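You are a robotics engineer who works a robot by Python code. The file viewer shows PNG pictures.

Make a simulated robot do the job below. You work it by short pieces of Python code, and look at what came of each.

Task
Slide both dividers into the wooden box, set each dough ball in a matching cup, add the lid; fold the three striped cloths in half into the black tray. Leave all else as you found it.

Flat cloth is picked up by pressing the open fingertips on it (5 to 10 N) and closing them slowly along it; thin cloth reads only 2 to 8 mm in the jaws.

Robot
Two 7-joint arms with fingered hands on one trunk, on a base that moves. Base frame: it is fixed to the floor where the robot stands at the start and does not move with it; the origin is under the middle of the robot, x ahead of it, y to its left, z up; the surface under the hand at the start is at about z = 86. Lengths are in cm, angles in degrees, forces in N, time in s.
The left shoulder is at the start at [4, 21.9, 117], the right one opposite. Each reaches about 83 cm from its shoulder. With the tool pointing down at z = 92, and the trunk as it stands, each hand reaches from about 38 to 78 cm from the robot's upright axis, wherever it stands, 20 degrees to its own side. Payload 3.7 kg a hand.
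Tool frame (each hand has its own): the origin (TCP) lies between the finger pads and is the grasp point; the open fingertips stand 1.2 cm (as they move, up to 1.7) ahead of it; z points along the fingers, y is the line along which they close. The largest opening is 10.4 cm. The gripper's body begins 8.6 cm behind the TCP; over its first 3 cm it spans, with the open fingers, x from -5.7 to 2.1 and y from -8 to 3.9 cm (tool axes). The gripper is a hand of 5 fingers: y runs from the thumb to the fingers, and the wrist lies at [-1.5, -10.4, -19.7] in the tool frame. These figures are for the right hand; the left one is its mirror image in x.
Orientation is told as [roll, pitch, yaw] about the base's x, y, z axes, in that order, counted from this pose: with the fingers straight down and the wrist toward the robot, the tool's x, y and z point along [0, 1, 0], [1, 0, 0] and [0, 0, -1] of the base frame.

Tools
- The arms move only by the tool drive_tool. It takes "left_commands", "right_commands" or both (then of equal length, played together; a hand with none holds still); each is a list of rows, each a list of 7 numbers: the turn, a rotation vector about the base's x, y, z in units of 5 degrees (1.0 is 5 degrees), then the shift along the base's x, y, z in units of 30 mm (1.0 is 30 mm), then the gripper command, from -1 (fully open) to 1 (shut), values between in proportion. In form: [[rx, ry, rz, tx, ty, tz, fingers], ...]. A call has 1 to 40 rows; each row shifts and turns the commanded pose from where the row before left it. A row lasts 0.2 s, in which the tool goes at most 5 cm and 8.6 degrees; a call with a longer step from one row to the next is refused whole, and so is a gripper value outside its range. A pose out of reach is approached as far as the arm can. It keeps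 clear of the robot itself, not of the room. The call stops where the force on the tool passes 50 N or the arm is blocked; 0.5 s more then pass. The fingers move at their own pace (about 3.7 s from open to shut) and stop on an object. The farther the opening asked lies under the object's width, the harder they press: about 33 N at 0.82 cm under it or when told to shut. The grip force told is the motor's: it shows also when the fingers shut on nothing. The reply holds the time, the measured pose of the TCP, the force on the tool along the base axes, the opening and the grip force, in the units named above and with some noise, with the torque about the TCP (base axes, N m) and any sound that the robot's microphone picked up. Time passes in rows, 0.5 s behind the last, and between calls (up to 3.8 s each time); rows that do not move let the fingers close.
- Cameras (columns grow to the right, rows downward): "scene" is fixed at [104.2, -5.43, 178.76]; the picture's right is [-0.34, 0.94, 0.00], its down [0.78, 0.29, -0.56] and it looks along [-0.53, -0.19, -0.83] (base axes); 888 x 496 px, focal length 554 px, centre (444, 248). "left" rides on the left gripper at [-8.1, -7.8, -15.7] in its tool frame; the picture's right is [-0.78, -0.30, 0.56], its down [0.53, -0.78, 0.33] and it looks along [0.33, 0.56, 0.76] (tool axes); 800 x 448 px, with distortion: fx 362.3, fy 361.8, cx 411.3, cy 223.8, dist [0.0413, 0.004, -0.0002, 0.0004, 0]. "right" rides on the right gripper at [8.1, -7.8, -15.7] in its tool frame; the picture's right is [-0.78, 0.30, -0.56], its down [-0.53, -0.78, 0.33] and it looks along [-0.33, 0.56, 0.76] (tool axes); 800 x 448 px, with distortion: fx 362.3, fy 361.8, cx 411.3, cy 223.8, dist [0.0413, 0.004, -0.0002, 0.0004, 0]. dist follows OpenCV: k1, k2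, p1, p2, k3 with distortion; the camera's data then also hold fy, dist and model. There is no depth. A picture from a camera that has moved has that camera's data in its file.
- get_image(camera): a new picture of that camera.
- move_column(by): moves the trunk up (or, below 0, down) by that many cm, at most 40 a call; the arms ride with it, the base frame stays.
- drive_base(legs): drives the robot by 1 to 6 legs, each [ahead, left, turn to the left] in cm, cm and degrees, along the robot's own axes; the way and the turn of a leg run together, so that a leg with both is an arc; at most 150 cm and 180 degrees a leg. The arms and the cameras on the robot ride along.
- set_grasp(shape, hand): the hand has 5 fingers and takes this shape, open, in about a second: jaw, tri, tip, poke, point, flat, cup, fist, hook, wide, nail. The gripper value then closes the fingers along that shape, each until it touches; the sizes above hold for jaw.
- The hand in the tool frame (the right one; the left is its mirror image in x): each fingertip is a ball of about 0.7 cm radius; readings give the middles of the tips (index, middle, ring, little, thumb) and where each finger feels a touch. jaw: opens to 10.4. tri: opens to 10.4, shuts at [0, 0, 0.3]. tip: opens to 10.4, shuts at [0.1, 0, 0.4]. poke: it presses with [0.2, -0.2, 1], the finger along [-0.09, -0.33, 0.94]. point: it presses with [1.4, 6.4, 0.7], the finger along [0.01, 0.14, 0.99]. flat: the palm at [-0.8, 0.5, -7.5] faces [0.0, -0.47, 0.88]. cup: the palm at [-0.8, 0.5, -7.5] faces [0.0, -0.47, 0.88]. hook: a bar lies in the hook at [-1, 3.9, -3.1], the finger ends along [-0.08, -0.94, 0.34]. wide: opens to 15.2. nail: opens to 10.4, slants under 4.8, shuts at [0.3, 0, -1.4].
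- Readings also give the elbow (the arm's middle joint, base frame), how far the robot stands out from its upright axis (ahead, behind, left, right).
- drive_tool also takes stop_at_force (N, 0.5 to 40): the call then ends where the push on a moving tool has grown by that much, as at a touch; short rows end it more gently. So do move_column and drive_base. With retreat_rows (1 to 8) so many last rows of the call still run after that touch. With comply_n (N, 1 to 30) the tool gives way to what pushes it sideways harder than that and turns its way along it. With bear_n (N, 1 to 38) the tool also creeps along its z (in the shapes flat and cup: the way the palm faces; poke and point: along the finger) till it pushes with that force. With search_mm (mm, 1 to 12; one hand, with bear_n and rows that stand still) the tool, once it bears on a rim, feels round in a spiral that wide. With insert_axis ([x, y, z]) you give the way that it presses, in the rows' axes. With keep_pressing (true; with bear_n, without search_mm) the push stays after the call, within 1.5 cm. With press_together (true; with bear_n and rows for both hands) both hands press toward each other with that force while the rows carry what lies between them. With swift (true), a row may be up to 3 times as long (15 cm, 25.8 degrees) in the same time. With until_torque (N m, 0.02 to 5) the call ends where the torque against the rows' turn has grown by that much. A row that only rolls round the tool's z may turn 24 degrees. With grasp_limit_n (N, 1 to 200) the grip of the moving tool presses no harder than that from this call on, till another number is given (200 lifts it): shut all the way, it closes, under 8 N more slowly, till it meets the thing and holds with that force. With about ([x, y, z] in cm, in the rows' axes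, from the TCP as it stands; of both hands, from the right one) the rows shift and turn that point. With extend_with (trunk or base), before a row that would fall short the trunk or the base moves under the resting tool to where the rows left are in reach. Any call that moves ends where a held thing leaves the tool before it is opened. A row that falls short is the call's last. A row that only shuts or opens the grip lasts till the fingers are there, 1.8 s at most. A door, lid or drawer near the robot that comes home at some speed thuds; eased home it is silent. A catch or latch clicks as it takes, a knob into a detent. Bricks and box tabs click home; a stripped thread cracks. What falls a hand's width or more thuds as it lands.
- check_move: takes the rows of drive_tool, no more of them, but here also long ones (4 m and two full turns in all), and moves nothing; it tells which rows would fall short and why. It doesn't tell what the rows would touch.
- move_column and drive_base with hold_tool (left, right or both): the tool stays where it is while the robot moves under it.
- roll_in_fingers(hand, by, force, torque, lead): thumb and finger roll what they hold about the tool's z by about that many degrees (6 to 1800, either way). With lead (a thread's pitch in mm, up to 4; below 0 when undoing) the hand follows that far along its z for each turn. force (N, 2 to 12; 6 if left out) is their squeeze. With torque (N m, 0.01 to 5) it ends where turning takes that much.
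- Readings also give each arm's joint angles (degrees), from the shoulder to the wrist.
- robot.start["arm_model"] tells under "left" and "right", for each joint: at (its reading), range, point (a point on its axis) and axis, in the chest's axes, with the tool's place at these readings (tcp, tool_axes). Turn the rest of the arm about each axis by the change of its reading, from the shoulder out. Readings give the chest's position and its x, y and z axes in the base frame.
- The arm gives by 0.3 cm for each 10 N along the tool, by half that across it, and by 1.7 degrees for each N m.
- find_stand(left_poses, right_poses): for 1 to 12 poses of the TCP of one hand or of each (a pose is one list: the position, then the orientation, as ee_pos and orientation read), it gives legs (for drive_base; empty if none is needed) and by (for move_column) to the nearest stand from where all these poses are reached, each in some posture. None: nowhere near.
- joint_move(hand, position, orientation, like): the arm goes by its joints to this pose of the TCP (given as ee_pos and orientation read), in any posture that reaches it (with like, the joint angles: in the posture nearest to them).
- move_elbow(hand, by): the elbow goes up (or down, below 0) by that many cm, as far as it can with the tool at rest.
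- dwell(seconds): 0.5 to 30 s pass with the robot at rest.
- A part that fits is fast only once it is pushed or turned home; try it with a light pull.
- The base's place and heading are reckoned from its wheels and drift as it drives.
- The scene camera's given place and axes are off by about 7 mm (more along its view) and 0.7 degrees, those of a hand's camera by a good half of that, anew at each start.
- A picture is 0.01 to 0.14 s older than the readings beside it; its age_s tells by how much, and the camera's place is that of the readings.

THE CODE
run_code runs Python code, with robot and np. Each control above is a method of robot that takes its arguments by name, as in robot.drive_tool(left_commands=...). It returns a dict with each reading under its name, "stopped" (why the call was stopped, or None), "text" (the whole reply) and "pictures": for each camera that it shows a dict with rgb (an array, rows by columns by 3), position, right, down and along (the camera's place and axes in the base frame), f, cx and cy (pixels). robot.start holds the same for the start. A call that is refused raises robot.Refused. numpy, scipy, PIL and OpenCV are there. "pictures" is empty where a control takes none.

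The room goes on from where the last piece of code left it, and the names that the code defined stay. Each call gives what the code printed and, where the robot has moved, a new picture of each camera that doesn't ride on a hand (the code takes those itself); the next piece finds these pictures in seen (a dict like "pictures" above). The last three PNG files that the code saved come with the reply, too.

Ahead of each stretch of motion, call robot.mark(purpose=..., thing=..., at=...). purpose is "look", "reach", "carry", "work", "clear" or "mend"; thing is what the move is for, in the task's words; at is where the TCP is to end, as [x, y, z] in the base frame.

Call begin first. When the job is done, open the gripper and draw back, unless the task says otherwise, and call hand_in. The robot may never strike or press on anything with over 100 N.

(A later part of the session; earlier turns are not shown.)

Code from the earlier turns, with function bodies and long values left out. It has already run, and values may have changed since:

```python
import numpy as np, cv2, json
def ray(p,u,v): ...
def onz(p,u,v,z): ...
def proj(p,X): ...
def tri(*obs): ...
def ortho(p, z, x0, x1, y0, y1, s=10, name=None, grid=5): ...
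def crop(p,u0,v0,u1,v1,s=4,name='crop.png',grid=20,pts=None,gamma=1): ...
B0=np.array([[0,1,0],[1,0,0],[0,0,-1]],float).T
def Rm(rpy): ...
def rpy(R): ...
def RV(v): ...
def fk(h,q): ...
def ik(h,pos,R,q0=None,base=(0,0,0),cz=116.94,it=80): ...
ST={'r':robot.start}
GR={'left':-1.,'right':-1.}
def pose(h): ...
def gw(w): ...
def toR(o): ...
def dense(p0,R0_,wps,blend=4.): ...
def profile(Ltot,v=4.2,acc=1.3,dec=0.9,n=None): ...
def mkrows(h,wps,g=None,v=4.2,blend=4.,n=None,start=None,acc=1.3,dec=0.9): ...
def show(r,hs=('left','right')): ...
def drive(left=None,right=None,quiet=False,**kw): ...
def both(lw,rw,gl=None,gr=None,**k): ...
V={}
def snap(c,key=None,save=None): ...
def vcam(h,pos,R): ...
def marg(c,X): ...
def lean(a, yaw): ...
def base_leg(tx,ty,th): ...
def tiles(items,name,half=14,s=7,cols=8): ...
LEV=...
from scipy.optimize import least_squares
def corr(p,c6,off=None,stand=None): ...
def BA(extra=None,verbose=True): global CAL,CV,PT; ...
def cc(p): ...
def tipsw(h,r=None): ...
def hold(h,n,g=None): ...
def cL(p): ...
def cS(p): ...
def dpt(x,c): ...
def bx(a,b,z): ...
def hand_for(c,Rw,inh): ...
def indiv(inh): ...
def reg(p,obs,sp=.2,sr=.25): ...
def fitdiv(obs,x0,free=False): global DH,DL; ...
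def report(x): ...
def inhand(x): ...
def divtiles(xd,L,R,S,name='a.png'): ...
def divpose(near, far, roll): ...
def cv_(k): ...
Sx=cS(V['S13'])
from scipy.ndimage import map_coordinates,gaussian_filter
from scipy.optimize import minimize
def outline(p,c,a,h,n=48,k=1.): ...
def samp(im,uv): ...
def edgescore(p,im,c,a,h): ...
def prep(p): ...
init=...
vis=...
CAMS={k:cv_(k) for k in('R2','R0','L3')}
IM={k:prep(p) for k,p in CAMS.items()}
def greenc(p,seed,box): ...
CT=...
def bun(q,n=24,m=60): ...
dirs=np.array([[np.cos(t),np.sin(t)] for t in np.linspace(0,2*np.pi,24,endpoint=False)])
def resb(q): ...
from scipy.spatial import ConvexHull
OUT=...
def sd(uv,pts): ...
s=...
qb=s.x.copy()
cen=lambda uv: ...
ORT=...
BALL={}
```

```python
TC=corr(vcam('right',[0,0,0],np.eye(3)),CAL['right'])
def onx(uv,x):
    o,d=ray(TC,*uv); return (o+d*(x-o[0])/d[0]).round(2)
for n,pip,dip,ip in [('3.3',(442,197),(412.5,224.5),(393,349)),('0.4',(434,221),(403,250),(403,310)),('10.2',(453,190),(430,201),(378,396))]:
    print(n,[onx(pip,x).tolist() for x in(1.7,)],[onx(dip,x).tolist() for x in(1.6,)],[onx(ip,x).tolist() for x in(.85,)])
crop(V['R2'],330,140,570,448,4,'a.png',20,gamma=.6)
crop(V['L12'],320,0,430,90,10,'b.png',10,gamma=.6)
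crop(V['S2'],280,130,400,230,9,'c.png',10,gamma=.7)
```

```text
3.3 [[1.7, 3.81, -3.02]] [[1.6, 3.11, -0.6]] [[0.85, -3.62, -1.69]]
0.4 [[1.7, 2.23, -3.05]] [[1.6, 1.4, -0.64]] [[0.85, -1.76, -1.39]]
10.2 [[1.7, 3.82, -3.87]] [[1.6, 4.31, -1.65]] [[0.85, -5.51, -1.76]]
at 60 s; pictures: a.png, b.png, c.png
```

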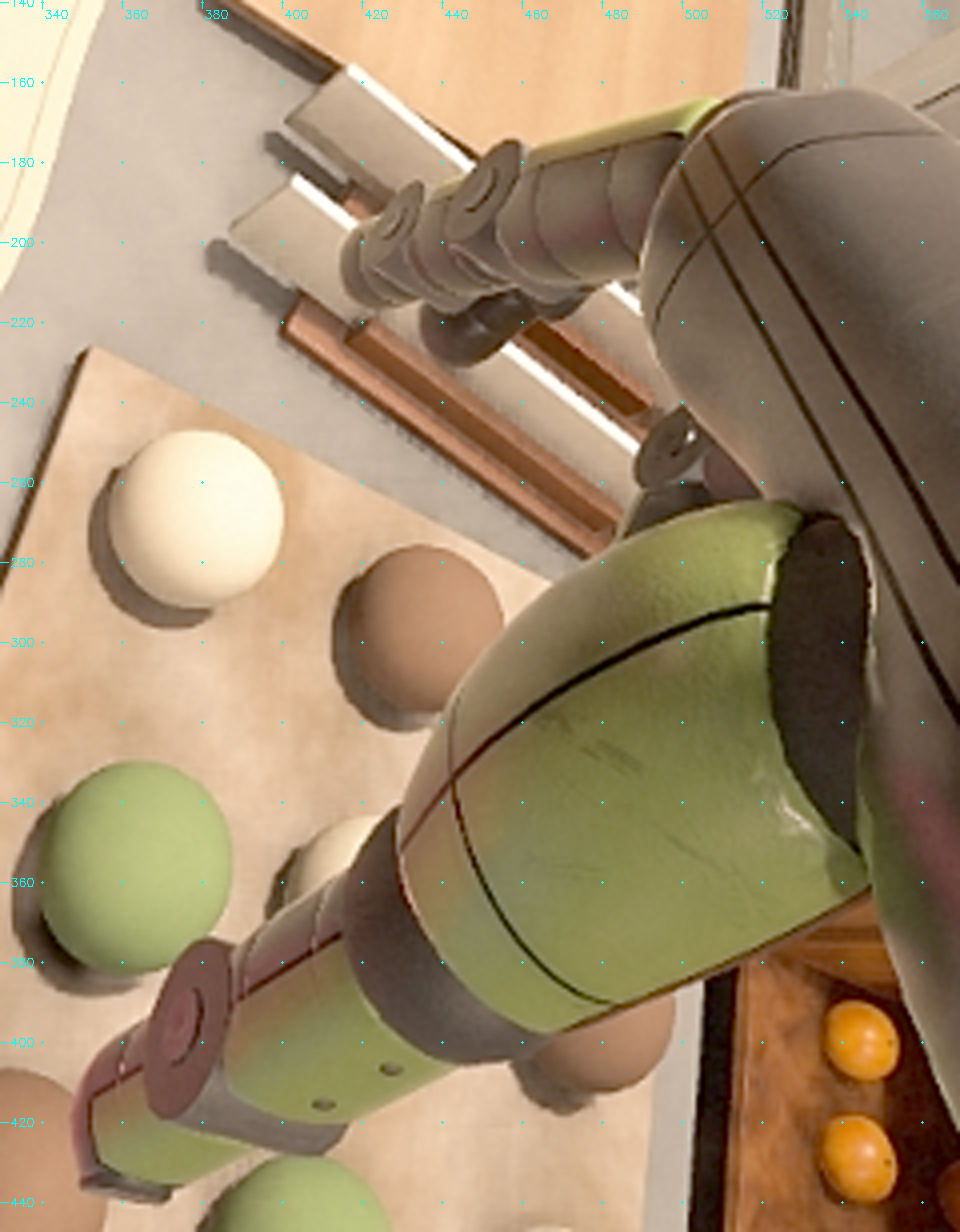

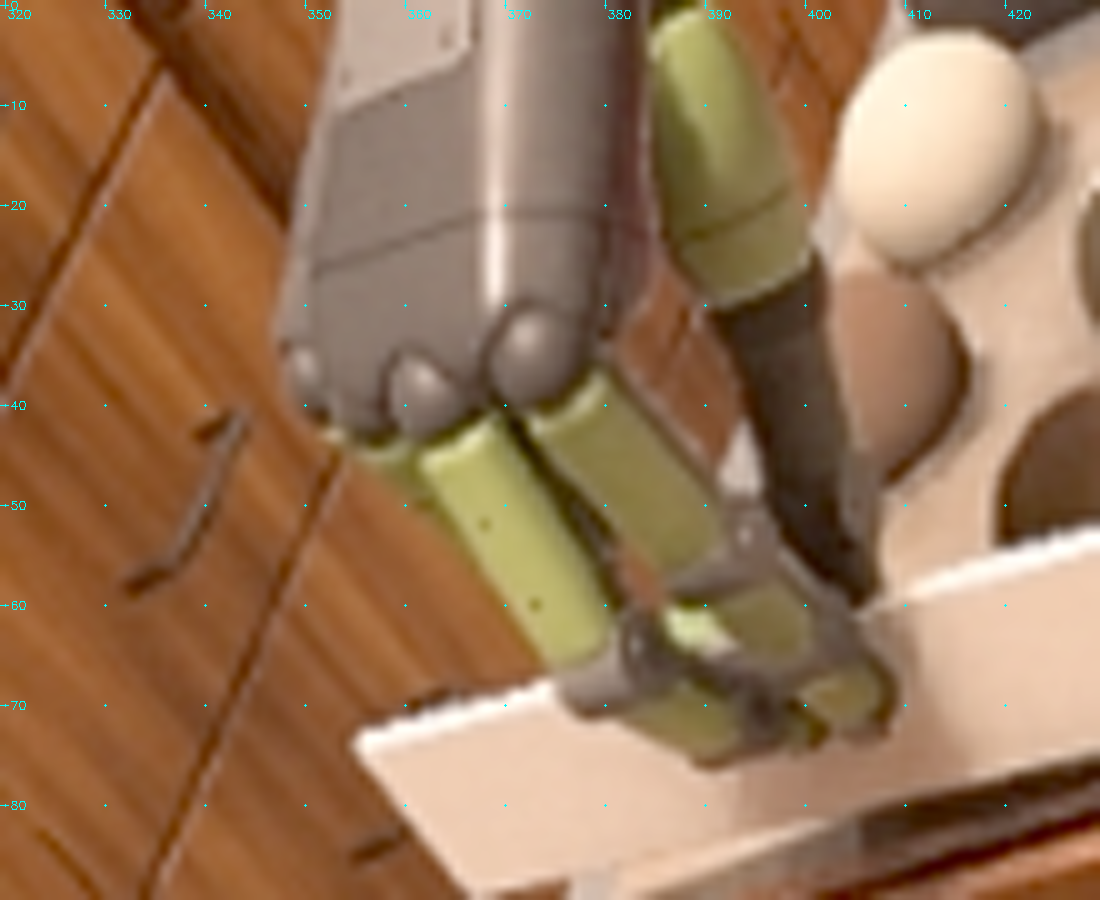

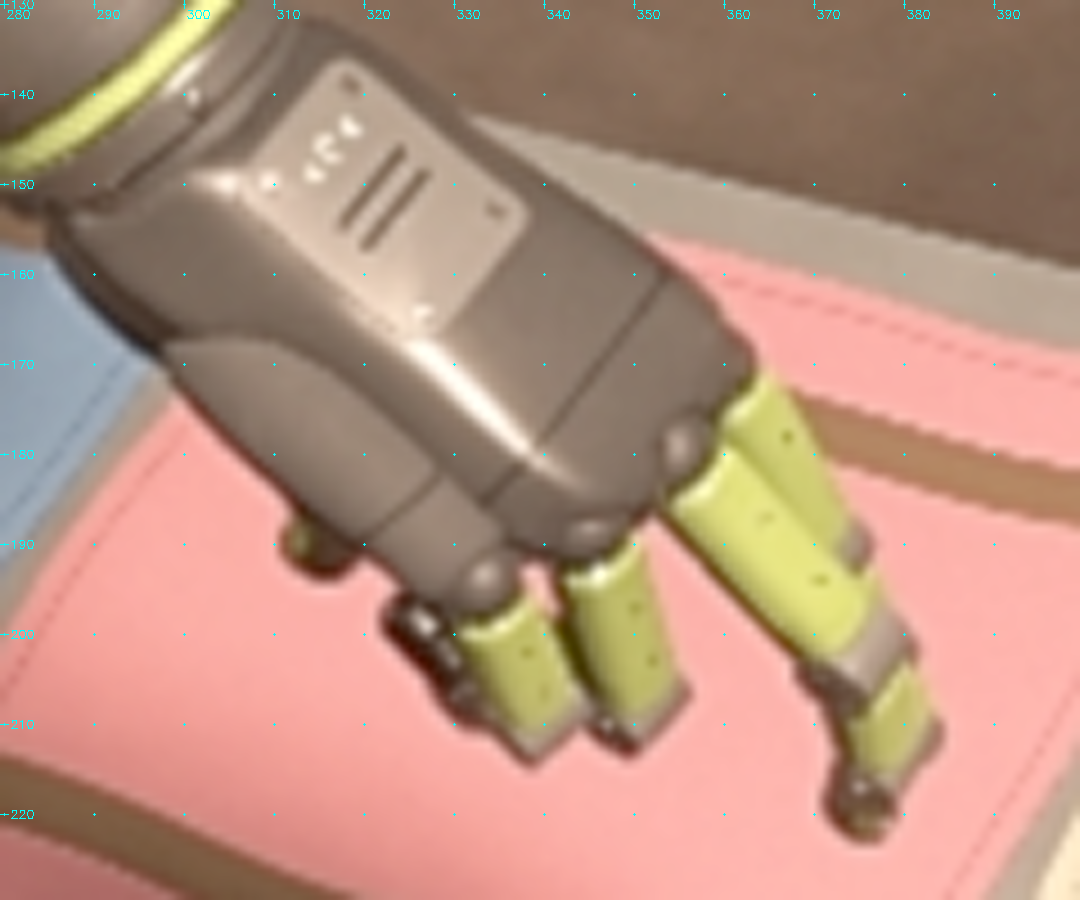

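```python
def tool_onx(cam,st,uv,x,h='right'):
    pT=np.array(st[h+'_ee_pos']);RT=Rm(st[h+'_orientation']); o,d=ray(cam,*uv); o=RT.T@(o-pT); d=RT.T@d; return (o+d*(x-o[0])/d[0]).round(2)
st=V['S2']['st']
for n,uv,x in [('ringPIP',(350.5,208),-2.6),('litPIP',(339.5,210),-4.1),('midPIP',(374,203),-.9),('idxPIP',(371,189),.9),('midDIP',(378.5,212),-.9),('midtip',(375,219),-.85),('ringMCP',(346,187),-2.6)]: print(n,tool_onx(CV['S'],st,uv,x))
st=V['S14']['st']
crop(V['S3'],420,330,490,400,12,'a.png',10,gamma=.7)
crop(V['S10'],600,230,675,300,12,'b.png',10,gamma=.7)
```

```text
ringPIP [-2.6   2.77 -2.52]
litPIP [-4.1   1.77 -3.21]
midPIP [-0.9   6.24 -3.75]
idxPIP [ 0.9   4.76 -4.45]
midDIP [-0.9   6.82 -1.75]
midtip [-0.85  5.85  0.75]
ringMCP [-2.6   2.83 -7.74]
at 60 s; pictures: a.png, b.png
```

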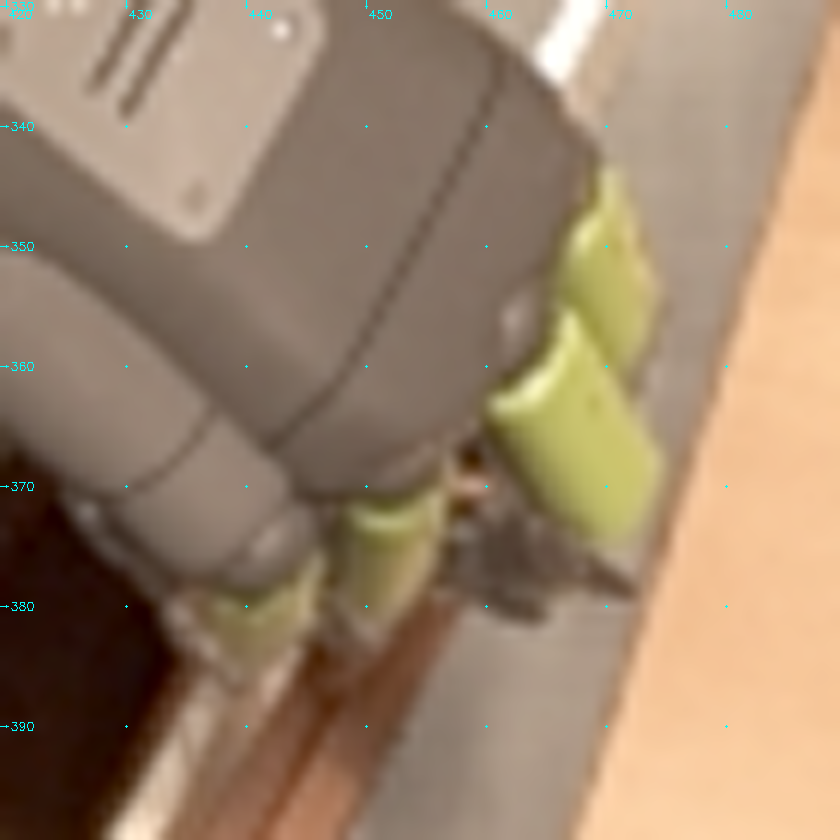

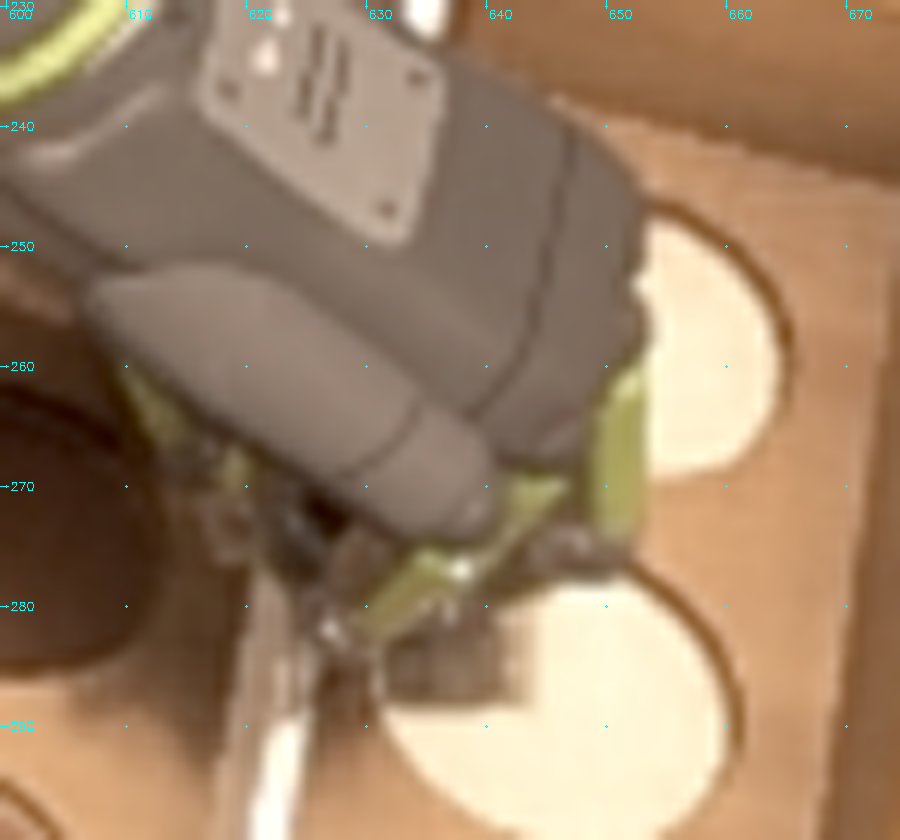

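```python
def handmodel(w,shape='tri'):
    t=w/2+.7; ch=[[(.85,t,.38,.7),(.87,.75+t-(t-2.35)*.3,-.9,.75),(.9,3.7+(t-2.35)*.35,-3.3,.85),(.9,2.2,-7.8,1)],
    [(0,-t,.3,.7),(0,-3.62-(t-2.37)*.56,-1.7,.85),(0,-4.4-(t-2.37)*.3,-5,1.1)],
    [(-2.6,2.8,-7.7,.9),(-2.6,1.8,-3.1,.85),(-2.55,-.6,-3.9,.75)],[(-4.1,2,-7.7,.9),(-4.1,1,-3.8,.8)]]
    ch.append([(-.83,t+.1,.38,.7),(-.87,t+1.4-(t-2.35)*.25,-1.1,.75),(-.9,4.8+(t-2.35)*.4,-3.2,.85),(-.9,2.8,-8,1)] if shape=='tri' else [(-.9,2.8,-8,1),(-.9,2,-3.1,.85)])
    if shape=='tip': ch[0]=[(.15,)+ch[0][0][1:],(.3,)+ch[0][1][1:],(.55,)+ch[0][2][1:],ch[0][3]]
    S=[]
    for c in ch:
        c=np.array(c)
        for i in range(len(c)-1): S+=[c[i]+(c[i+1]-c[i])*u for u in np.linspace(0,1,4)]
    return np.array(S)
OBS=[([11.45,-15,80],[12.4,15,91.5]),([-12.4,-15,80],[-11.45,15,91.5]),([-13,13.22,80],[13,14.2,91.5]),([-13,-14.2,80],[13,-13.22,91.5])]
for s_ in(-1,1):
    OBS.append(([-11.3,s_*4.56-.33,80],[11.3,s_*4.56+.33,90.7]))
    for e in(-1,1): OBS.append(([min(e*10.6,e*11.5),s_*4.56-.85,80],[max(e*10.6,e*11.5),s_*4.56+.85,90.7]))
def gripR(yaw,a,b): return RV([0,0,yaw])@RV([a,0,0])@RV([0,b,0])@B0   # a: about the closing line, b: across it
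def clear(c,yaw,a,b,others,w=5.5,shape='tri',zc=88.05):
    R=gripR(yaw,a,b); S=handmodel(w,shape); X=(S[:,:3]-[0,0,.33])@R.T+[c[0],c[1],zc]; d=[]
    for lo,hi in OBS: d.append((np.linalg.norm(np.maximum(np.maximum(np.array(lo)-X,X-hi),0),axis=1)-S[:,3]).min())
    for o in others: d.append((np.linalg.norm(X-[o[0],o[1],87.9],axis=1)-S[:,3]-2.5).min())
    return min(d)
for shape in('tri','tip'):
  for cy in(8.95,0,-8.95):
    for cx,oth in((7.15,[]),(-7.15,[]),(0,[7.15,-7.15]),(0,[7.15]),(0,[])):
        rs=sorted([(round(clear((cx,cy),yaw,a,b,[(o,cy) for o in oth],shape=shape),2),yaw,a,b) for yaw in range(-30,166,5) for a in(0,-8,-15) for b in(-8,0,8)],reverse=True)
        print(shape,cy,cx,oth,[tuple(map(float,x)) for x in rs[:2]],[tuple(map(float,x)) for x in rs if 15<=x[1]<=140 and x[3]==0][:2])
```

```text
tri 8.95 7.15 [] [(0.24, 150.0, -15.0, 8.0), (0.2, 155.0, -15.0, 8.0)] [(-0.21, 140.0, -15.0, 0.0), (-0.24, 140.0, -8.0, 0.0)]
tri 8.95 -7.15 [] [(0.27, -30.0, -15.0, 8.0), (0.2, -25.0, -15.0, 8.0)] [(-0.07, 40.0, 0.0, 0.0), (-0.2, 45.0, 0.0, 0.0)]
tri 8.95 0 [7.15, -7.15] [(0.59, 30.0, 0.0, -8.0), (0.59, -25.0, 0.0, -8.0)] [(0.35, 35.0, 0.0, 0.0), (0.28, 30.0, 0.0, 0.0)]
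tri 8.95 0 [7.15] [(0.93, 160.0, -15.0, 8.0), (0.87, 165.0, -15.0, 8.0)] [(0.35, 35.0, 0.0, 0.0), (0.28, 30.0, 0.0, 0.0)]
tri 8.95 0 [] [(1.8, -5.0, -15.0, 0.0), (1.7, -5.0, -15.0, -8.0)] [(1.01, 15.0, -8.0, 0.0), (0.87, 25.0, 0.0, 0.0)]
tri 0 7.15 [] [(0.4, 150.0, -15.0, 8.0), (0.2, 155.0, -15.0, 8.0)] [(-0.13, 140.0, -8.0, 0.0), (-0.17, 140.0, -15.0, 0.0)]
tri 0 -7.15 [] [(0.4, -30.0, -15.0, 8.0), (0.2, -25.0, -15.0, 8.0)] [(0.0, 40.0, 0.0, 0.0), (-0.09, 45.0, 0.0, 0.0)]
tri 0 0 [7.15, -7.15] [(0.59, 155.0, 0.0, -8.0), (0.59, 30.0, 0.0, -8.0)] [(0.4, 35.0, 0.0, 0.0), (0.3, 30.0, -8.0, 0.0)]
tri 0 0 [7.15] [(1.04, 160.0, -15.0, 8.0), (0.87, 165.0, -15.0, 8.0)] [(0.4, 35.0, 0.0, 0.0), (0.3, 30.0, -8.0, 0.0)]
tri 0 0 [] [(1.96, -5.0, -15.0, -8.0), (1.91, -5.0, -15.0, 0.0)] [(1.14, 15.0, -8.0, 0.0), (0.92, 25.0, 0.0, 0.0)]
tri -8.95 7.15 [] [(0.27, 150.0, -15.0, 8.0), (0.2, 155.0, -15.0, 8.0)] [(-0.21, 140.0, -15.0, 0.0), (-0.28, 140.0, -8.0, 0.0)]
tri -8.95 -7.15 [] [(0.24, -30.0, -15.0, 8.0), (0.2, -25.0, -15.0, 8.0)] [(0.0, 40.0, 0.0, 0.0), (-0.2, 45.0, 0.0, 0.0)]
tri -8.95 0 [7.15, -7.15] [(0.59, 155.0, 0.0, -8.0), (0.51, 155.0, -8.0, -8.0)] [(0.28, 30.0, 0.0, 0.0), (0.23, 35.0, 0.0, 0.0)]
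tri -8.95 0 [7.15] [(1.04, 160.0, -15.0, 8.0), (0.87, 165.0, -15.0, 8.0)] [(0.28, 30.0, 0.0, 0.0), (0.23, 35.0, 0.0, 0.0)]
tri -8.95 0 [] [(1.4, 0.0, -15.0, -8.0), (1.39, -5.0, -15.0, -8.0)] [(0.88, 15.0, -8.0, 0.0), (0.67, 20.0, -8.0, 0.0)]
tip 8.95 7.15 [] [(0.65, 30.0, -8.0, -8.0), (0.6, 35.0, -8.0, -8.0)] [(0.43, 35.0, 0.0, 0.0), (0.43, 30.0, -8.0, 0.0)]
tip 8.95 -7.15 [] [(0.41, -30.0, -15.0, 8.0), (0.25, -30.0, -8.0, 8.0)] [(0.14, 135.0, 0.0, 0.0), (-0.01, 140.0, 0.0, 0.0)]
tip 8.95 0 [7.15, -7.15] [(0.91, 30.0, 0.0, 0.0), (0.87, 25.0, 0.0, 0.0)] [(0.91, 30.0, 0.0, 0.0), (0.87, 25.0, 0.0, 0.0)]
tip 8.95 0 [7.15] [(1.07, 20.0, -8.0, -8.0), (1.0, 25.0, -8.0, -8.0)] [(0.94, 20.0, -8.0, 0.0), (0.91, 30.0, 0.0, 0.0)]
tip 8.95 0 [] [(1.85, 0.0, -15.0, -8.0), (1.8, -5.0, -15.0, 0.0)] [(1.35, 15.0, -8.0, 0.0), (1.04, 20.0, -8.0, 0.0)]
tip 0 7.15 [] [(0.65, 30.0, -8.0, -8.0), (0.59, 35.0, -8.0, -8.0)] [(0.31, 35.0, 0.0, 0.0), (0.23, 40.0, 0.0, 0.0)]
tip 0 -7.15 [] [(0.4, -30.0, -15.0, 8.0), (0.28, 145.0, 0.0, -8.0)] [(0.19, 135.0, 0.0, 0.0), (0.06, 130.0, 0.0, 0.0)]
tip 0 0 [7.15, -7.15] [(1.01, 30.0, 0.0, 0.0), (0.95, 25.0, 0.0, 8.0)] [(1.01, 30.0, 0.0, 0.0), (0.91, 25.0, 0.0, 0.0)]
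tip 0 0 [7.15] [(1.16, 25.0, -8.0, -8.0), (1.07, 20.0, -8.0, -8.0)] [(1.01, 30.0, 0.0, 0.0), (0.95, 25.0, 0.0, 0.0)]
tip 0 0 [] [(2.04, 0.0, -15.0, -8.0), (1.96, -5.0, -15.0, -8.0)] [(1.48, 15.0, -8.0, 0.0), (1.19, 20.0, -8.0, 0.0)]
tip -8.95 7.15 [] [(0.5, 30.0, -8.0, -8.0), (0.47, 35.0, -8.0, -8.0)] [(0.23, 135.0, 0.0, 0.0), (0.2, 30.0, 0.0, 0.0)]
tip -8.95 -7.15 [] [(0.28, 145.0, 0.0, -8.0), (0.25, -30.0, -8.0, 8.0)] [(0.19, 135.0, 0.0, 0.0), (0.09, 45.0, 0.0, 0.0)]
tip -8.95 0 [7.15, -7.15] [(0.77, 25.0, -8.0, 0.0), (0.75, 30.0, -8.0, -8.0)] [(0.77, 25.0, -8.0, 0.0), (0.6, 30.0, 0.0, 0.0)]
tip -8.95 0 [7.15] [(1.04, 160.0, -15.0, 8.0), (0.99, 25.0, -8.0, -8.0)] [(0.94, 20.0, -8.0, 0.0), (0.77, 25.0, -8.0, 0.0)]
tip -8.95 0 [] [(1.43, 5.0, -15.0, -8.0), (1.4, 0.0, -15.0, -8.0)] [(1.0, 20.0, -8.0, 0.0), (0.89, 15.0, -15.0, 0.0)]
at 60 s; pictures: none, as the robot has not moved
```

```python
PLAN={}
for cy in(8.95,0,-8.95):
    for cx,oth in((7.15,[]),(-7.15,[]),(0,[6.9,-6.9])):
        rs=[]
        for yaw in list(range(20,66,5))+list(range(115,151,5)):
            for a in(8,0,-8,-15):
                for b in(-6,0,6):
                    for ox,oy in ([(0,0)] if cx==0 else [(-np.sign(cx)*.25,o) for o in(-.15,0,.15)]):
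                        rs.append((round(clear((cx+ox,cy+oy),yaw,a,b,[(o,cy) for o in oth],shape='tip'),2),yaw,a,b,ox,oy))
        rs.sort(reverse=True); f=lambda L:[tuple(map(float,x)) for x in L]
        print(cy,cx,f([x for x in rs if x[1]<90][:2]),f([x for x in rs if x[1]<90 and x[3]==0][:1]),f([x for x in rs if x[1]>90][:1]))
base=(9.6,-17.4,24.5)
for cy in(8.95,-8.95):
    for cx,yaw,a in((7.15,30,-8),(0,30,0),(-7.15,45,0),(-7.15,135,0)):
        print(cx,cy,yaw,ik('right',bx(cx,cy,88.4),gripR(yaw,a,0),q0=[35,15,-50,115,40,-80,5],base=base,cz=122,it=50))
```

```text
8.95 7.15 [(0.84, 30.0, -8.0, -6.0, -0.25, -0.15), (0.73, 30.0, 0.0, -6.0, -0.25, 0.15)] [(0.64, 35.0, 0.0, 0.0, -0.25, 0.0)] [(0.42, 150.0, -15.0, 6.0, -0.25, 0.15)]
8.95 -7.15 [(0.44, 35.0, 8.0, 6.0, 0.25, 0.15), (0.37, 30.0, 8.0, 6.0, 0.25, 0.15)] [(0.11, 40.0, 0.0, 0.0, 0.25, 0.15)] [(0.26, 145.0, 0.0, -6.0, 0.25, -0.15)]
8.95 0 [(0.91, 30.0, 0.0, 0.0, 0.0, 0.0), (0.81, 25.0, 0.0, 6.0, 0.0, 0.0)] [(0.91, 30.0, 0.0, 0.0, 0.0, 0.0)] [(0.62, 150.0, -8.0, 0.0, 0.0, 0.0)]
0 7.15 [(0.81, 30.0, -8.0, -6.0, -0.25, -0.15), (0.76, 35.0, -8.0, -6.0, -0.25, -0.15)] [(0.55, 35.0, 0.0, 0.0, -0.25, -0.15)] [(0.58, 145.0, -8.0, 6.0, -0.25, 0.15)]
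0 -7.15 [(0.59, 35.0, 8.0, 6.0, 0.25, 0.15), (0.45, 35.0, 8.0, 6.0, 0.25, 0.0)] [(0.25, 40.0, 0.0, 0.0, 0.25, 0.15)] [(0.44, 145.0, 0.0, -6.0, 0.25, 0.15)]
0 0 [(0.96, 30.0, 0.0, 0.0, 0.0, 0.0), (0.81, 25.0, 0.0, 6.0, 0.0, 0.0)] [(0.96, 30.0, 0.0, 0.0, 0.0, 0.0)] [(0.73, 150.0, 0.0, -6.0, 0.0, 0.0)]
-8.95 7.15 [(0.69, 30.0, -8.0, -6.0, -0.25, -0.15), (0.65, 25.0, -8.0, -6.0, -0.25, -0.15)] [(0.45, 30.0, 0.0, 0.0, -0.25, -0.15)] [(0.56, 150.0, -15.0, 6.0, -0.25, 0.15)]
-8.95 -7.15 [(0.53, 35.0, 8.0, 6.0, 0.25, 0.15), (0.51, 35.0, 8.0, 6.0, 0.25, 0.0)] [(0.27, 35.0, 8.0, 0.0, 0.25, 0.15)] [(0.44, 145.0, 0.0, -6.0, 0.25, 0.15)]
-8.95 0 [(0.63, 30.0, -8.0, -6.0, 0.0, 0.0), (0.61, 30.0, 0.0, 6.0, 0.0, 0.0)] [(0.6, 30.0, 0.0, 0.0, 0.0, 0.0)] [(0.63, 150.0, -8.0, 0.0, 0.0, 0.0)]
7.15 8.95 30 (array([ 47., -10., -64.,  78.,   3., -93.,  55.]), 0.0, 0.0, array([ 40., -19., 102.]))
0 8.95 30 (array([ 38., -10., -65.,  90.,  -1., -96.,  60.]), 0.0, 0.0, array([ 37., -21.,  98.]))
-7.15 8.95 45 (array([ 35., -10., -70.,  98.,   0., -95.,  53.]), 0.0, 0.0, array([ 36., -22.,  97.]))
-7.15 8.95 135 (array([ 55.,  -1., -71.,  80.,  75., -71., -41.]), 0.0, 0.0, array([ 45., -22., 104.]))
7.15 -8.95 30 (array([  27.,   14.,  -52.,  118.,   -1., -102.,   44.]), 0.0, 0.0, array([ 39., -35.,  95.]))
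0 -8.95 30 (array([  16.,   12.,  -52.,  128.,   -7., -103.,   46.]), 0.0, 0.0, array([ 33., -36.,  92.]))
-7.15 -8.95 45 (array([  12.,   13.,  -60.,  135.,   -7., -101.,   40.]), 0.0, 0.0, array([ 31., -37.,  92.]))
-7.15 -8.95 135 (array([ 43.,  29., -65., 117.,  75., -75., -37.]), 0.0, 0.0, array([ 46., -40., 102.]))
at 60 s; pictures: none, as the robot has not moved
```

```python
robot.mark(purpose="clear",thing="second divider",at=[45,-4,97])
r=drive(right=hold('right',1,gw(2.8)),quiet=True)
p_,R_=pose('right')
r=drive(right=mkrows('right',[(p_+[0,0,4],None),(p_+[3,-4.5,7.5],gripR(100,0,-6))],blend=2),quiet=True)
robot.mark(purpose="reach",thing="white dough ball",at=[62.35,-30.75,88.4])
r=robot.set_grasp(shape='tip',hand='right'); ST['r']=r; GR['right']=-1.
RN=gripR(142,0,-5)
ZC=88.1
def tcp_for(c,R,z=None): return np.array([c[0],c[1],ZC if z is None else z])-R@[0.1,0,.33]
pg=tcp_for(BALL['w1'],RN)
rows=mkrows('right',[(pg+[0,0,8],RN),(pg+[0,0,5],RN)],g=gw(6.6),blend=3)
print(robot.check_move(right_commands=rows)['text'])
r=drive(right=rows); print(r['right_fingertips'])
Rb=cc(snap('right','R19','r.png'))
def hull(p,c,dz=0): uv=proj(p,bun([c[0],c[1],qb[2]+dz,*qb[3:]])); return uv[ConvexHull(uv).vertices][::2]
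crop(Rb,200,150,600,448,3,'a.png',20,pts=np.vstack([hull(Rb,BALL[k]) for k in('w1','g1','b2')]+[proj(Rb,tipsw('right'))]),gamma=.7)
```

```text
every row is in reach
right fingertips at the last pose, as now bent (base frame): [[57.8, -27.1, 93.7], [63.6, -30.4, 97.9], [64.9, -29.4, 98.8], [65.7, -28.7, 99.5], [67.1, -34.3, 92.7]]
t=67.6 stopped=None base=[9.21, -17.7, 24.5] cz=122.06
 right: [62.48, -30.83, 93.37] [-0.2, -4.8, 141.8] F=[-0.1, 0.3, 0.1] M=[-0.03, -0.02, 0.02] gap=6.86 gf=0.1 q=[50, 56, -45, 75, 108, -104, -101] el=[47.29, -52.19, 111.09]
[[0.01, 3.83, 0.36], [-0.86, -0.34, -4.74], [-2.47, -0.69, -5.48], [-3.59, -0.84, -6.07], [-0.02, -4.16, 0.31]]
at 68 s; pictures: scene, r.png, a.png
```

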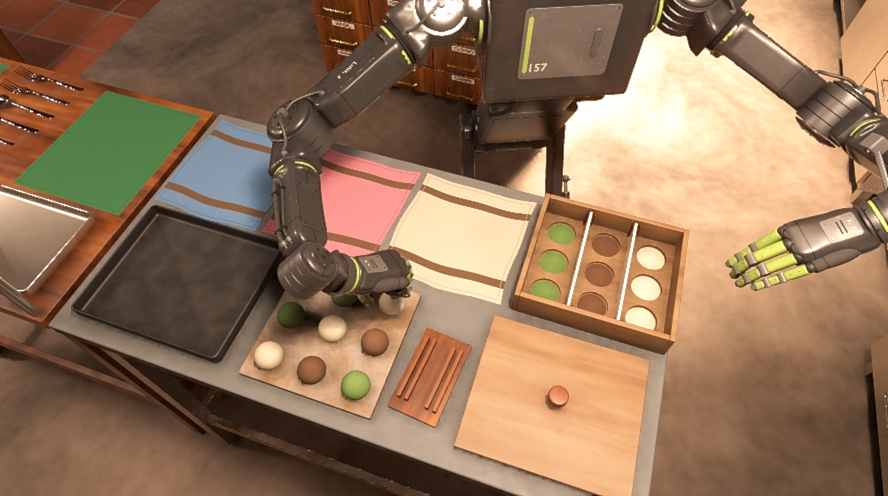

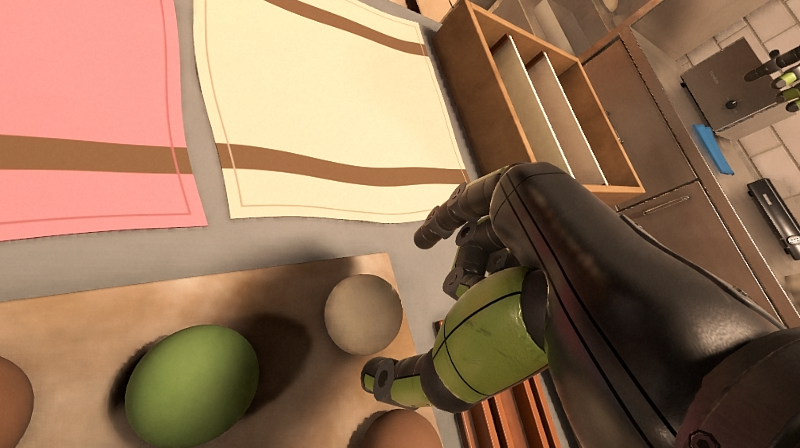

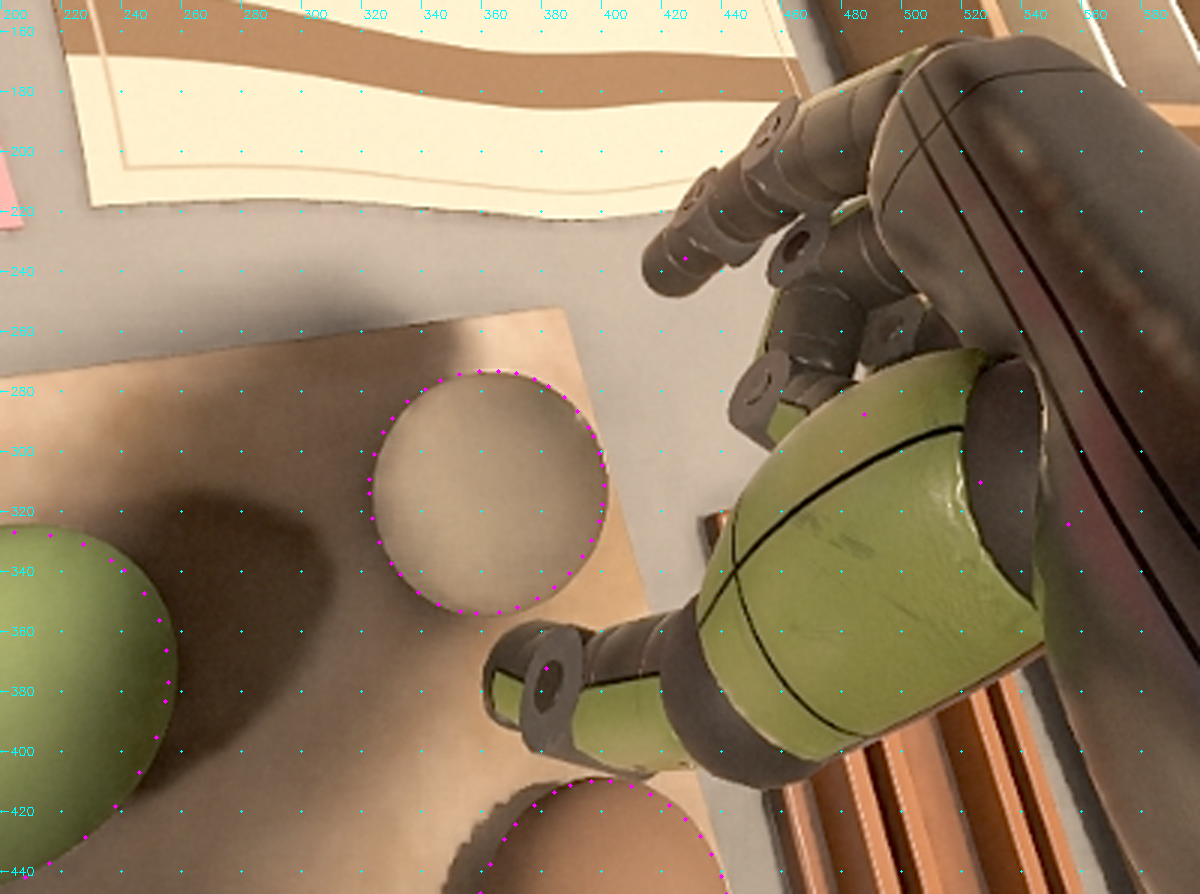

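```python
print(onx((453,278),-.1),onx((465,232),-.1),onx((456,193),1.2),onx((431,215),1.0),onx((383,378),.85))
pg=tcp_for(BALL['w1'],RN)+RN@[-.05,.1,0]
robot.mark(purpose="reach",thing="white dough ball",at=pg.round(1).tolist())
r=drive(right=mkrows('right',[(pg,RN)],v=2.2)+hold('right',1,1.0),grasp_limit_n=3.5); print(r['right_fingertips'])
Rb=cc(snap('right','R20','r.png'))
```

```text
[-0.1   0.04 -3.21] [-0.1   2.73 -3.15] [ 1.2   4.28 -3.37] [ 1.    3.98 -1.13] [ 0.85 -4.82 -1.67]
t=70.7 stopped=None base=[9.21, -17.7, 24.5] cz=122.07
 right: [62.48, -30.46, 88.5] [0.0, -4.8, 142.0] F=[0.4, -0.5, 2.6] M=[-0.08, -0.12, -0.01] gap=4.21 gf=3.1 q=[47, 53, -46, 70, 105, -101, -106] el=[47.1, -51.21, 109.3]
 right_touch: [[-0.09, 1.82, 0.41], None, None, None, [0.22, -3.46, 0.67]]
[[0.01, 2.31, 0.39], [-0.87, -0.27, -5.19], [-2.47, -0.64, -5.98], [-3.52, -0.71, -6.57], [0.04, -3.65, 0.35]]
at 71 s; pictures: scene, r.png
```

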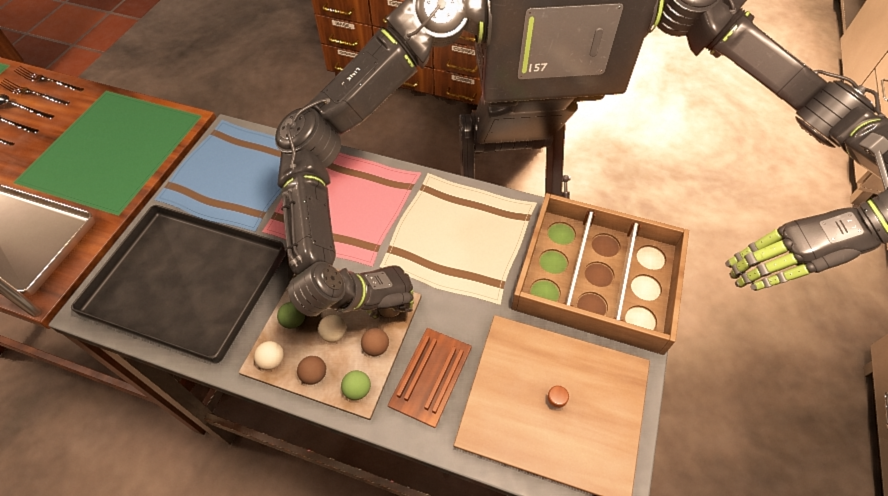

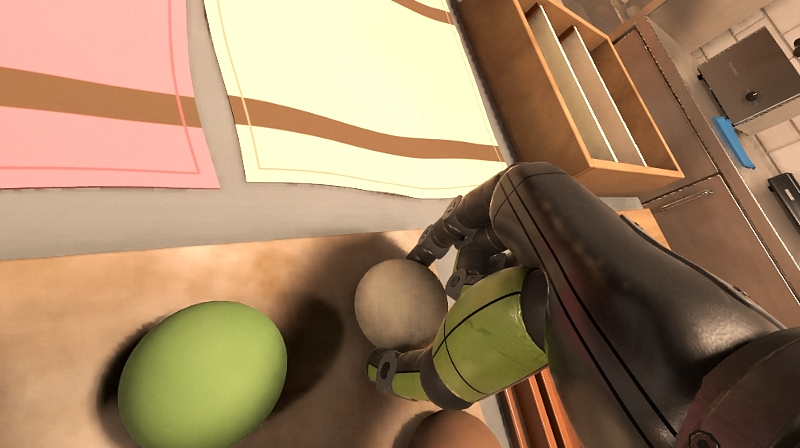

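```python
R19=cc(V['R19']);R20=cc(V['R20'])
print(tri((CAMS['L18'],492.3,47.5),(Sx,421,293.7),(CAMS['R2'],352,226.2),(R19,387,252.5)))
print(tri((CAMS['L18'],492.3,47.5),(R19,387,252.5)),tri((Sx,421,293.7),(R19,387,252.5)))
print('crFR',tri((Sx,380.3,266),(R19,230,218)),tri((Sx,380.3,266),(R20,246,182)))
print(tipsw('right'))
crop(R20,320,200,520,430,5,'a.png',20,pts=np.vstack([hull(R20,BALL[k]) for k in('w1','g1','b2')]+[proj(R20,tipsw('right'))]),gamma=.6)
Lx=cL(snap('left')); crop(Lx,420,0,510,70,12,'b.png',10,gamma=.7,pts=proj(Lx,tipsw('right')))
```

```text
(array([ 58.1 , -26.61,  86.39]), [0.13, 0.06, 0.07, 0.2])
(array([ 58.1 , -26.51,  86.39]), [0.16, 0.16]) (array([ 58.25, -26.61,  86.63]), [0.07, 0.07])
crFR (array([ 54.54, -36.81,  85.41]), [0.07, 0.07]) (array([ 54.58, -36.79,  85.45]), [0.08, 0.08])
[[ 60.63420638 -29.03059816  88.3046636 ]
 [ 63.56986582 -30.20745065  93.64920492]
 [ 64.89755744 -29.21432789  94.40547348]
 [ 65.63787332 -28.46025692  94.98754682]
 [ 65.29844675 -32.71277266  87.84580337]]
at 71 s; pictures: a.png, b.png
```

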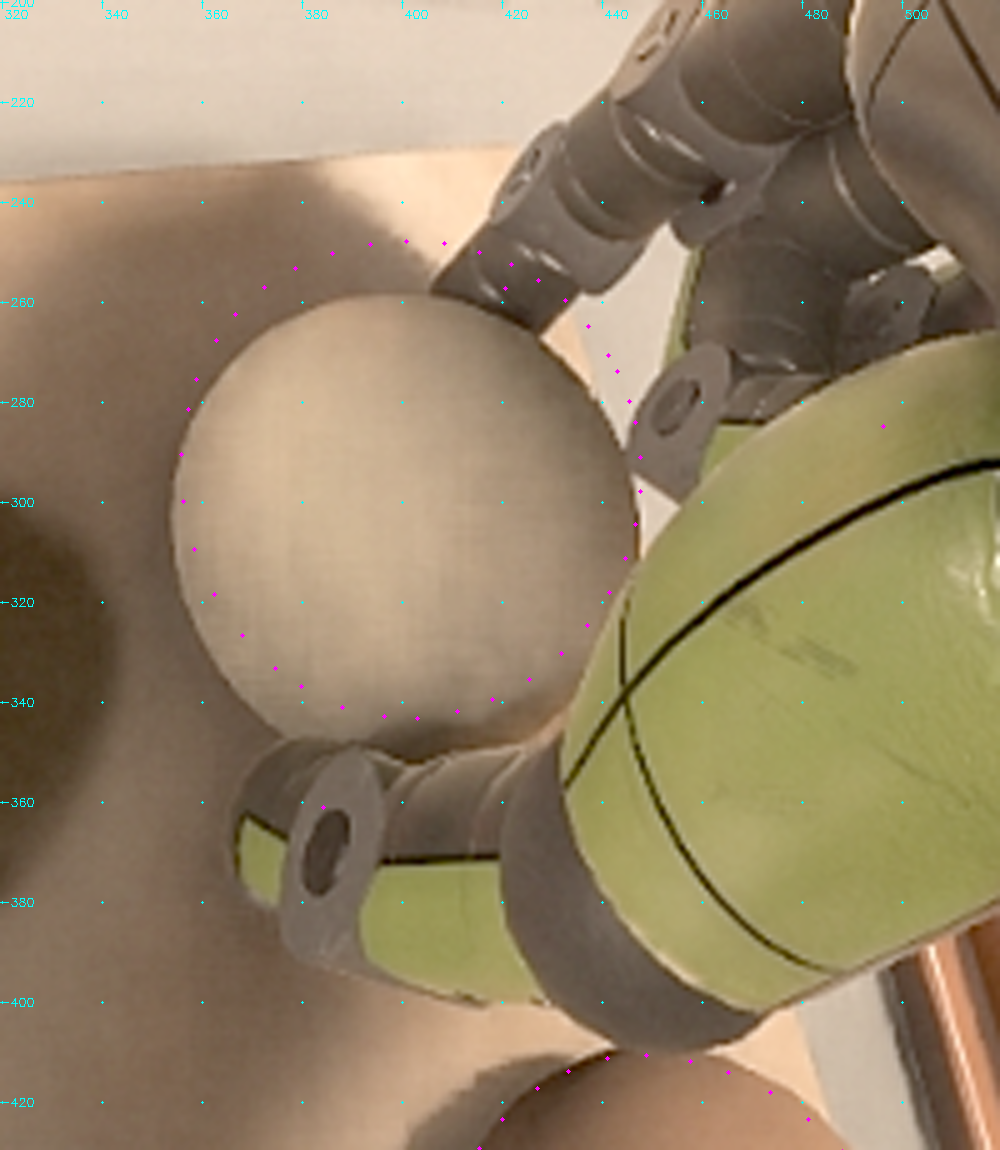

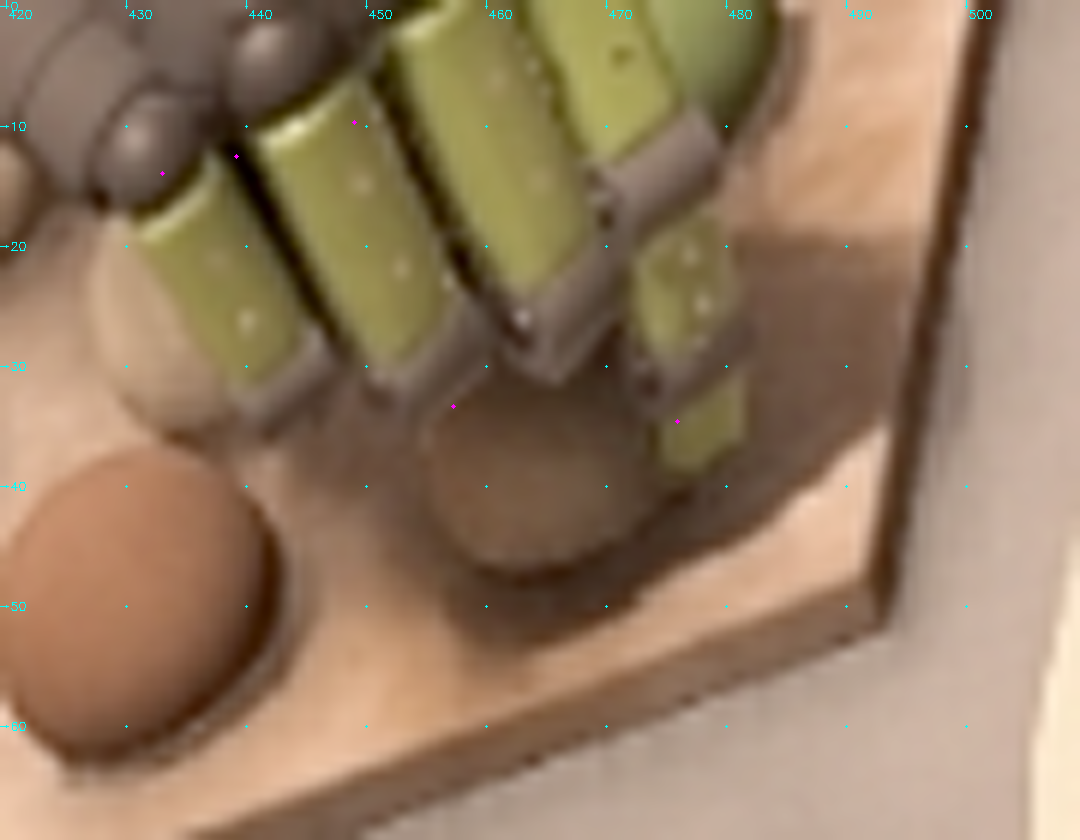

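```python
robot.mark(purpose="carry",thing="white dough ball",at=[35.4,13.3,89])
p_,R_=pose('right')
rows=[[0,0,0,0,0,d/3,1.] for d in(.15,.15,.2,.4,.8,1.2,1.2,.8,.3)]
r=drive(right=rows); print(r['right_fingertips'])
Rb=cc(snap('right','R21','r.png'))
```

```text
t=73.6 stopped=None base=[9.21, -17.7, 24.5] cz=122.06
 right: [62.4, -30.39, 93.61] [-0.1, -5.0, 142.0] F=[0.0, 0.1, -0.6] M=[0.01, 0.01, 0.0] gap=3.8 gf=3.7 q=[50, 55, -44, 75, 107, -105, -100] el=[47.39, -51.9, 110.8]
 right_touch: [[0.01, 1.59, 0.27], None, None, None, [0.07, -2.75, 0.36]]
[[-0.08, 2.06, 0.35], [-0.92, -0.4, -5.41], [-2.53, -0.59, -6.12], [-3.62, -0.74, -6.64], [0.01, -3.24, 0.29]]
at 74 s; pictures: scene, r.png
```

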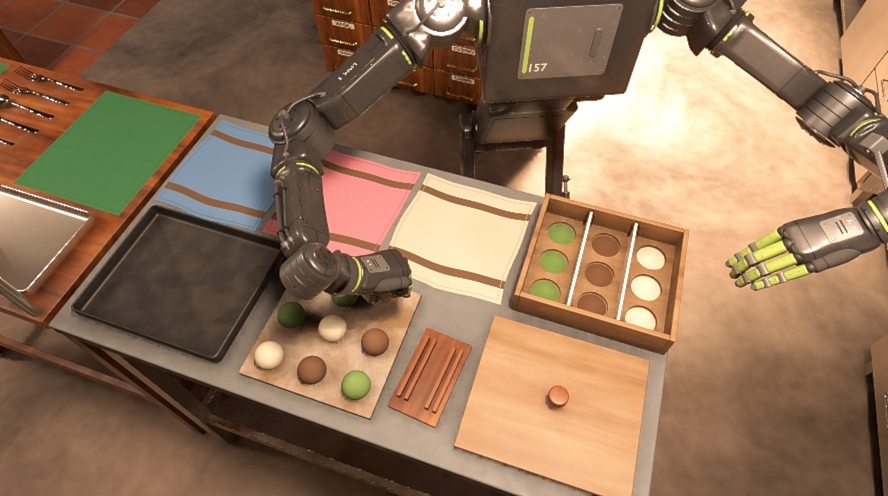

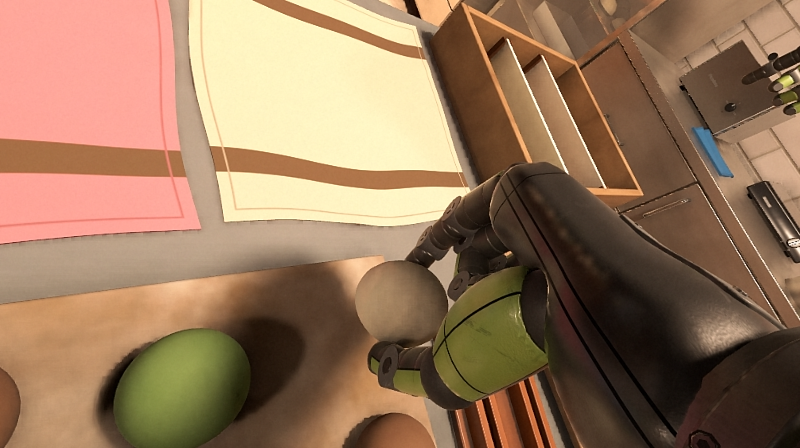

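```python
def ballin(r=None):
    r=r or ST['r']; t=np.array(r['right_fingertips']); return np.array([(t[0,0]+t[4,0])/2,(t[0,1]+t[4,1])/2,0])
CUPY={'w':8.95,'b':0,'g':-8.95}
RP=gripR(142,0,-2); cup=bx(-7.15+.2,8.95,0)
pp=np.r_[cup[:2],88.85]-RP@ballin()
robot.mark(purpose="carry",thing="white dough ball",at=pp.round(1).tolist())
p_,R_=pose('right')
rows=mkrows('right',[(p_+[-2,3,3.5],None),(pp+[0,0,8],RP),(pp+[0,0,4.3],RP)],v=4,blend=[3,2.5],acc=.9,dec=.7)
print(robot.check_move(right_commands=rows)['text'])
r=drive(right=rows); print(r['right_fingertips'])
Rb=cc(snap('right','R22','r.png')); Lb=cL(snap('left','L22','l.png'))
def cupring(c,z=86.9,rad=2.85): t=np.linspace(0,2*np.pi,30); return np.c_[c[0]+rad*np.cos(t),c[1]+rad*np.sin(t),np.full(30,z)]
pts=np.vstack([cupring(bx(a,b,0)) for a in(-7.15,0,7.15) for b in(8.95,0,-8.95)]+[np.array([PT[k] for k in LEV['rail']+LEV['box']])])
crop(Rb,150,100,600,448,3,'a.png',20,pts=proj(Rb,pts),gamma=.7)
```

```text
every row is in reach
right fingertips at the last pose, as now bent (base frame): [[33.1, 14.8, 92.9], [35.7, 13.8, 98.6], [36.9, 15.0, 99.3], [37.7, 15.8, 99.9], [37.3, 11.5, 92.8]]
t=78.5 stopped=None base=[9.21, -17.7, 24.5] cz=121.98
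 right: [34.69, 13.47, 93.21] [0.1, -2.1, 142.1] F=[-0.2, -0.2, -0.6] M=[0.03, -0.02, -0.01] gap=3.76 gf=3.5 q=[64, -1, -75, 80, 88, -70, -44] el=[47.7, -21.39, 108.82]
 right_touch: [[-0.03, 1.62, 0.31], None, None, None, [0.06, -2.7, 0.28]]
[[-0.08, 2.06, 0.35], [-0.92, -0.4, -5.41], [-2.53, -0.59, -6.12], [-3.62, -0.74, -6.64], [0.01, -3.24, 0.29]]
at 79 s; pictures: scene, r.png, l.png, a.png
```

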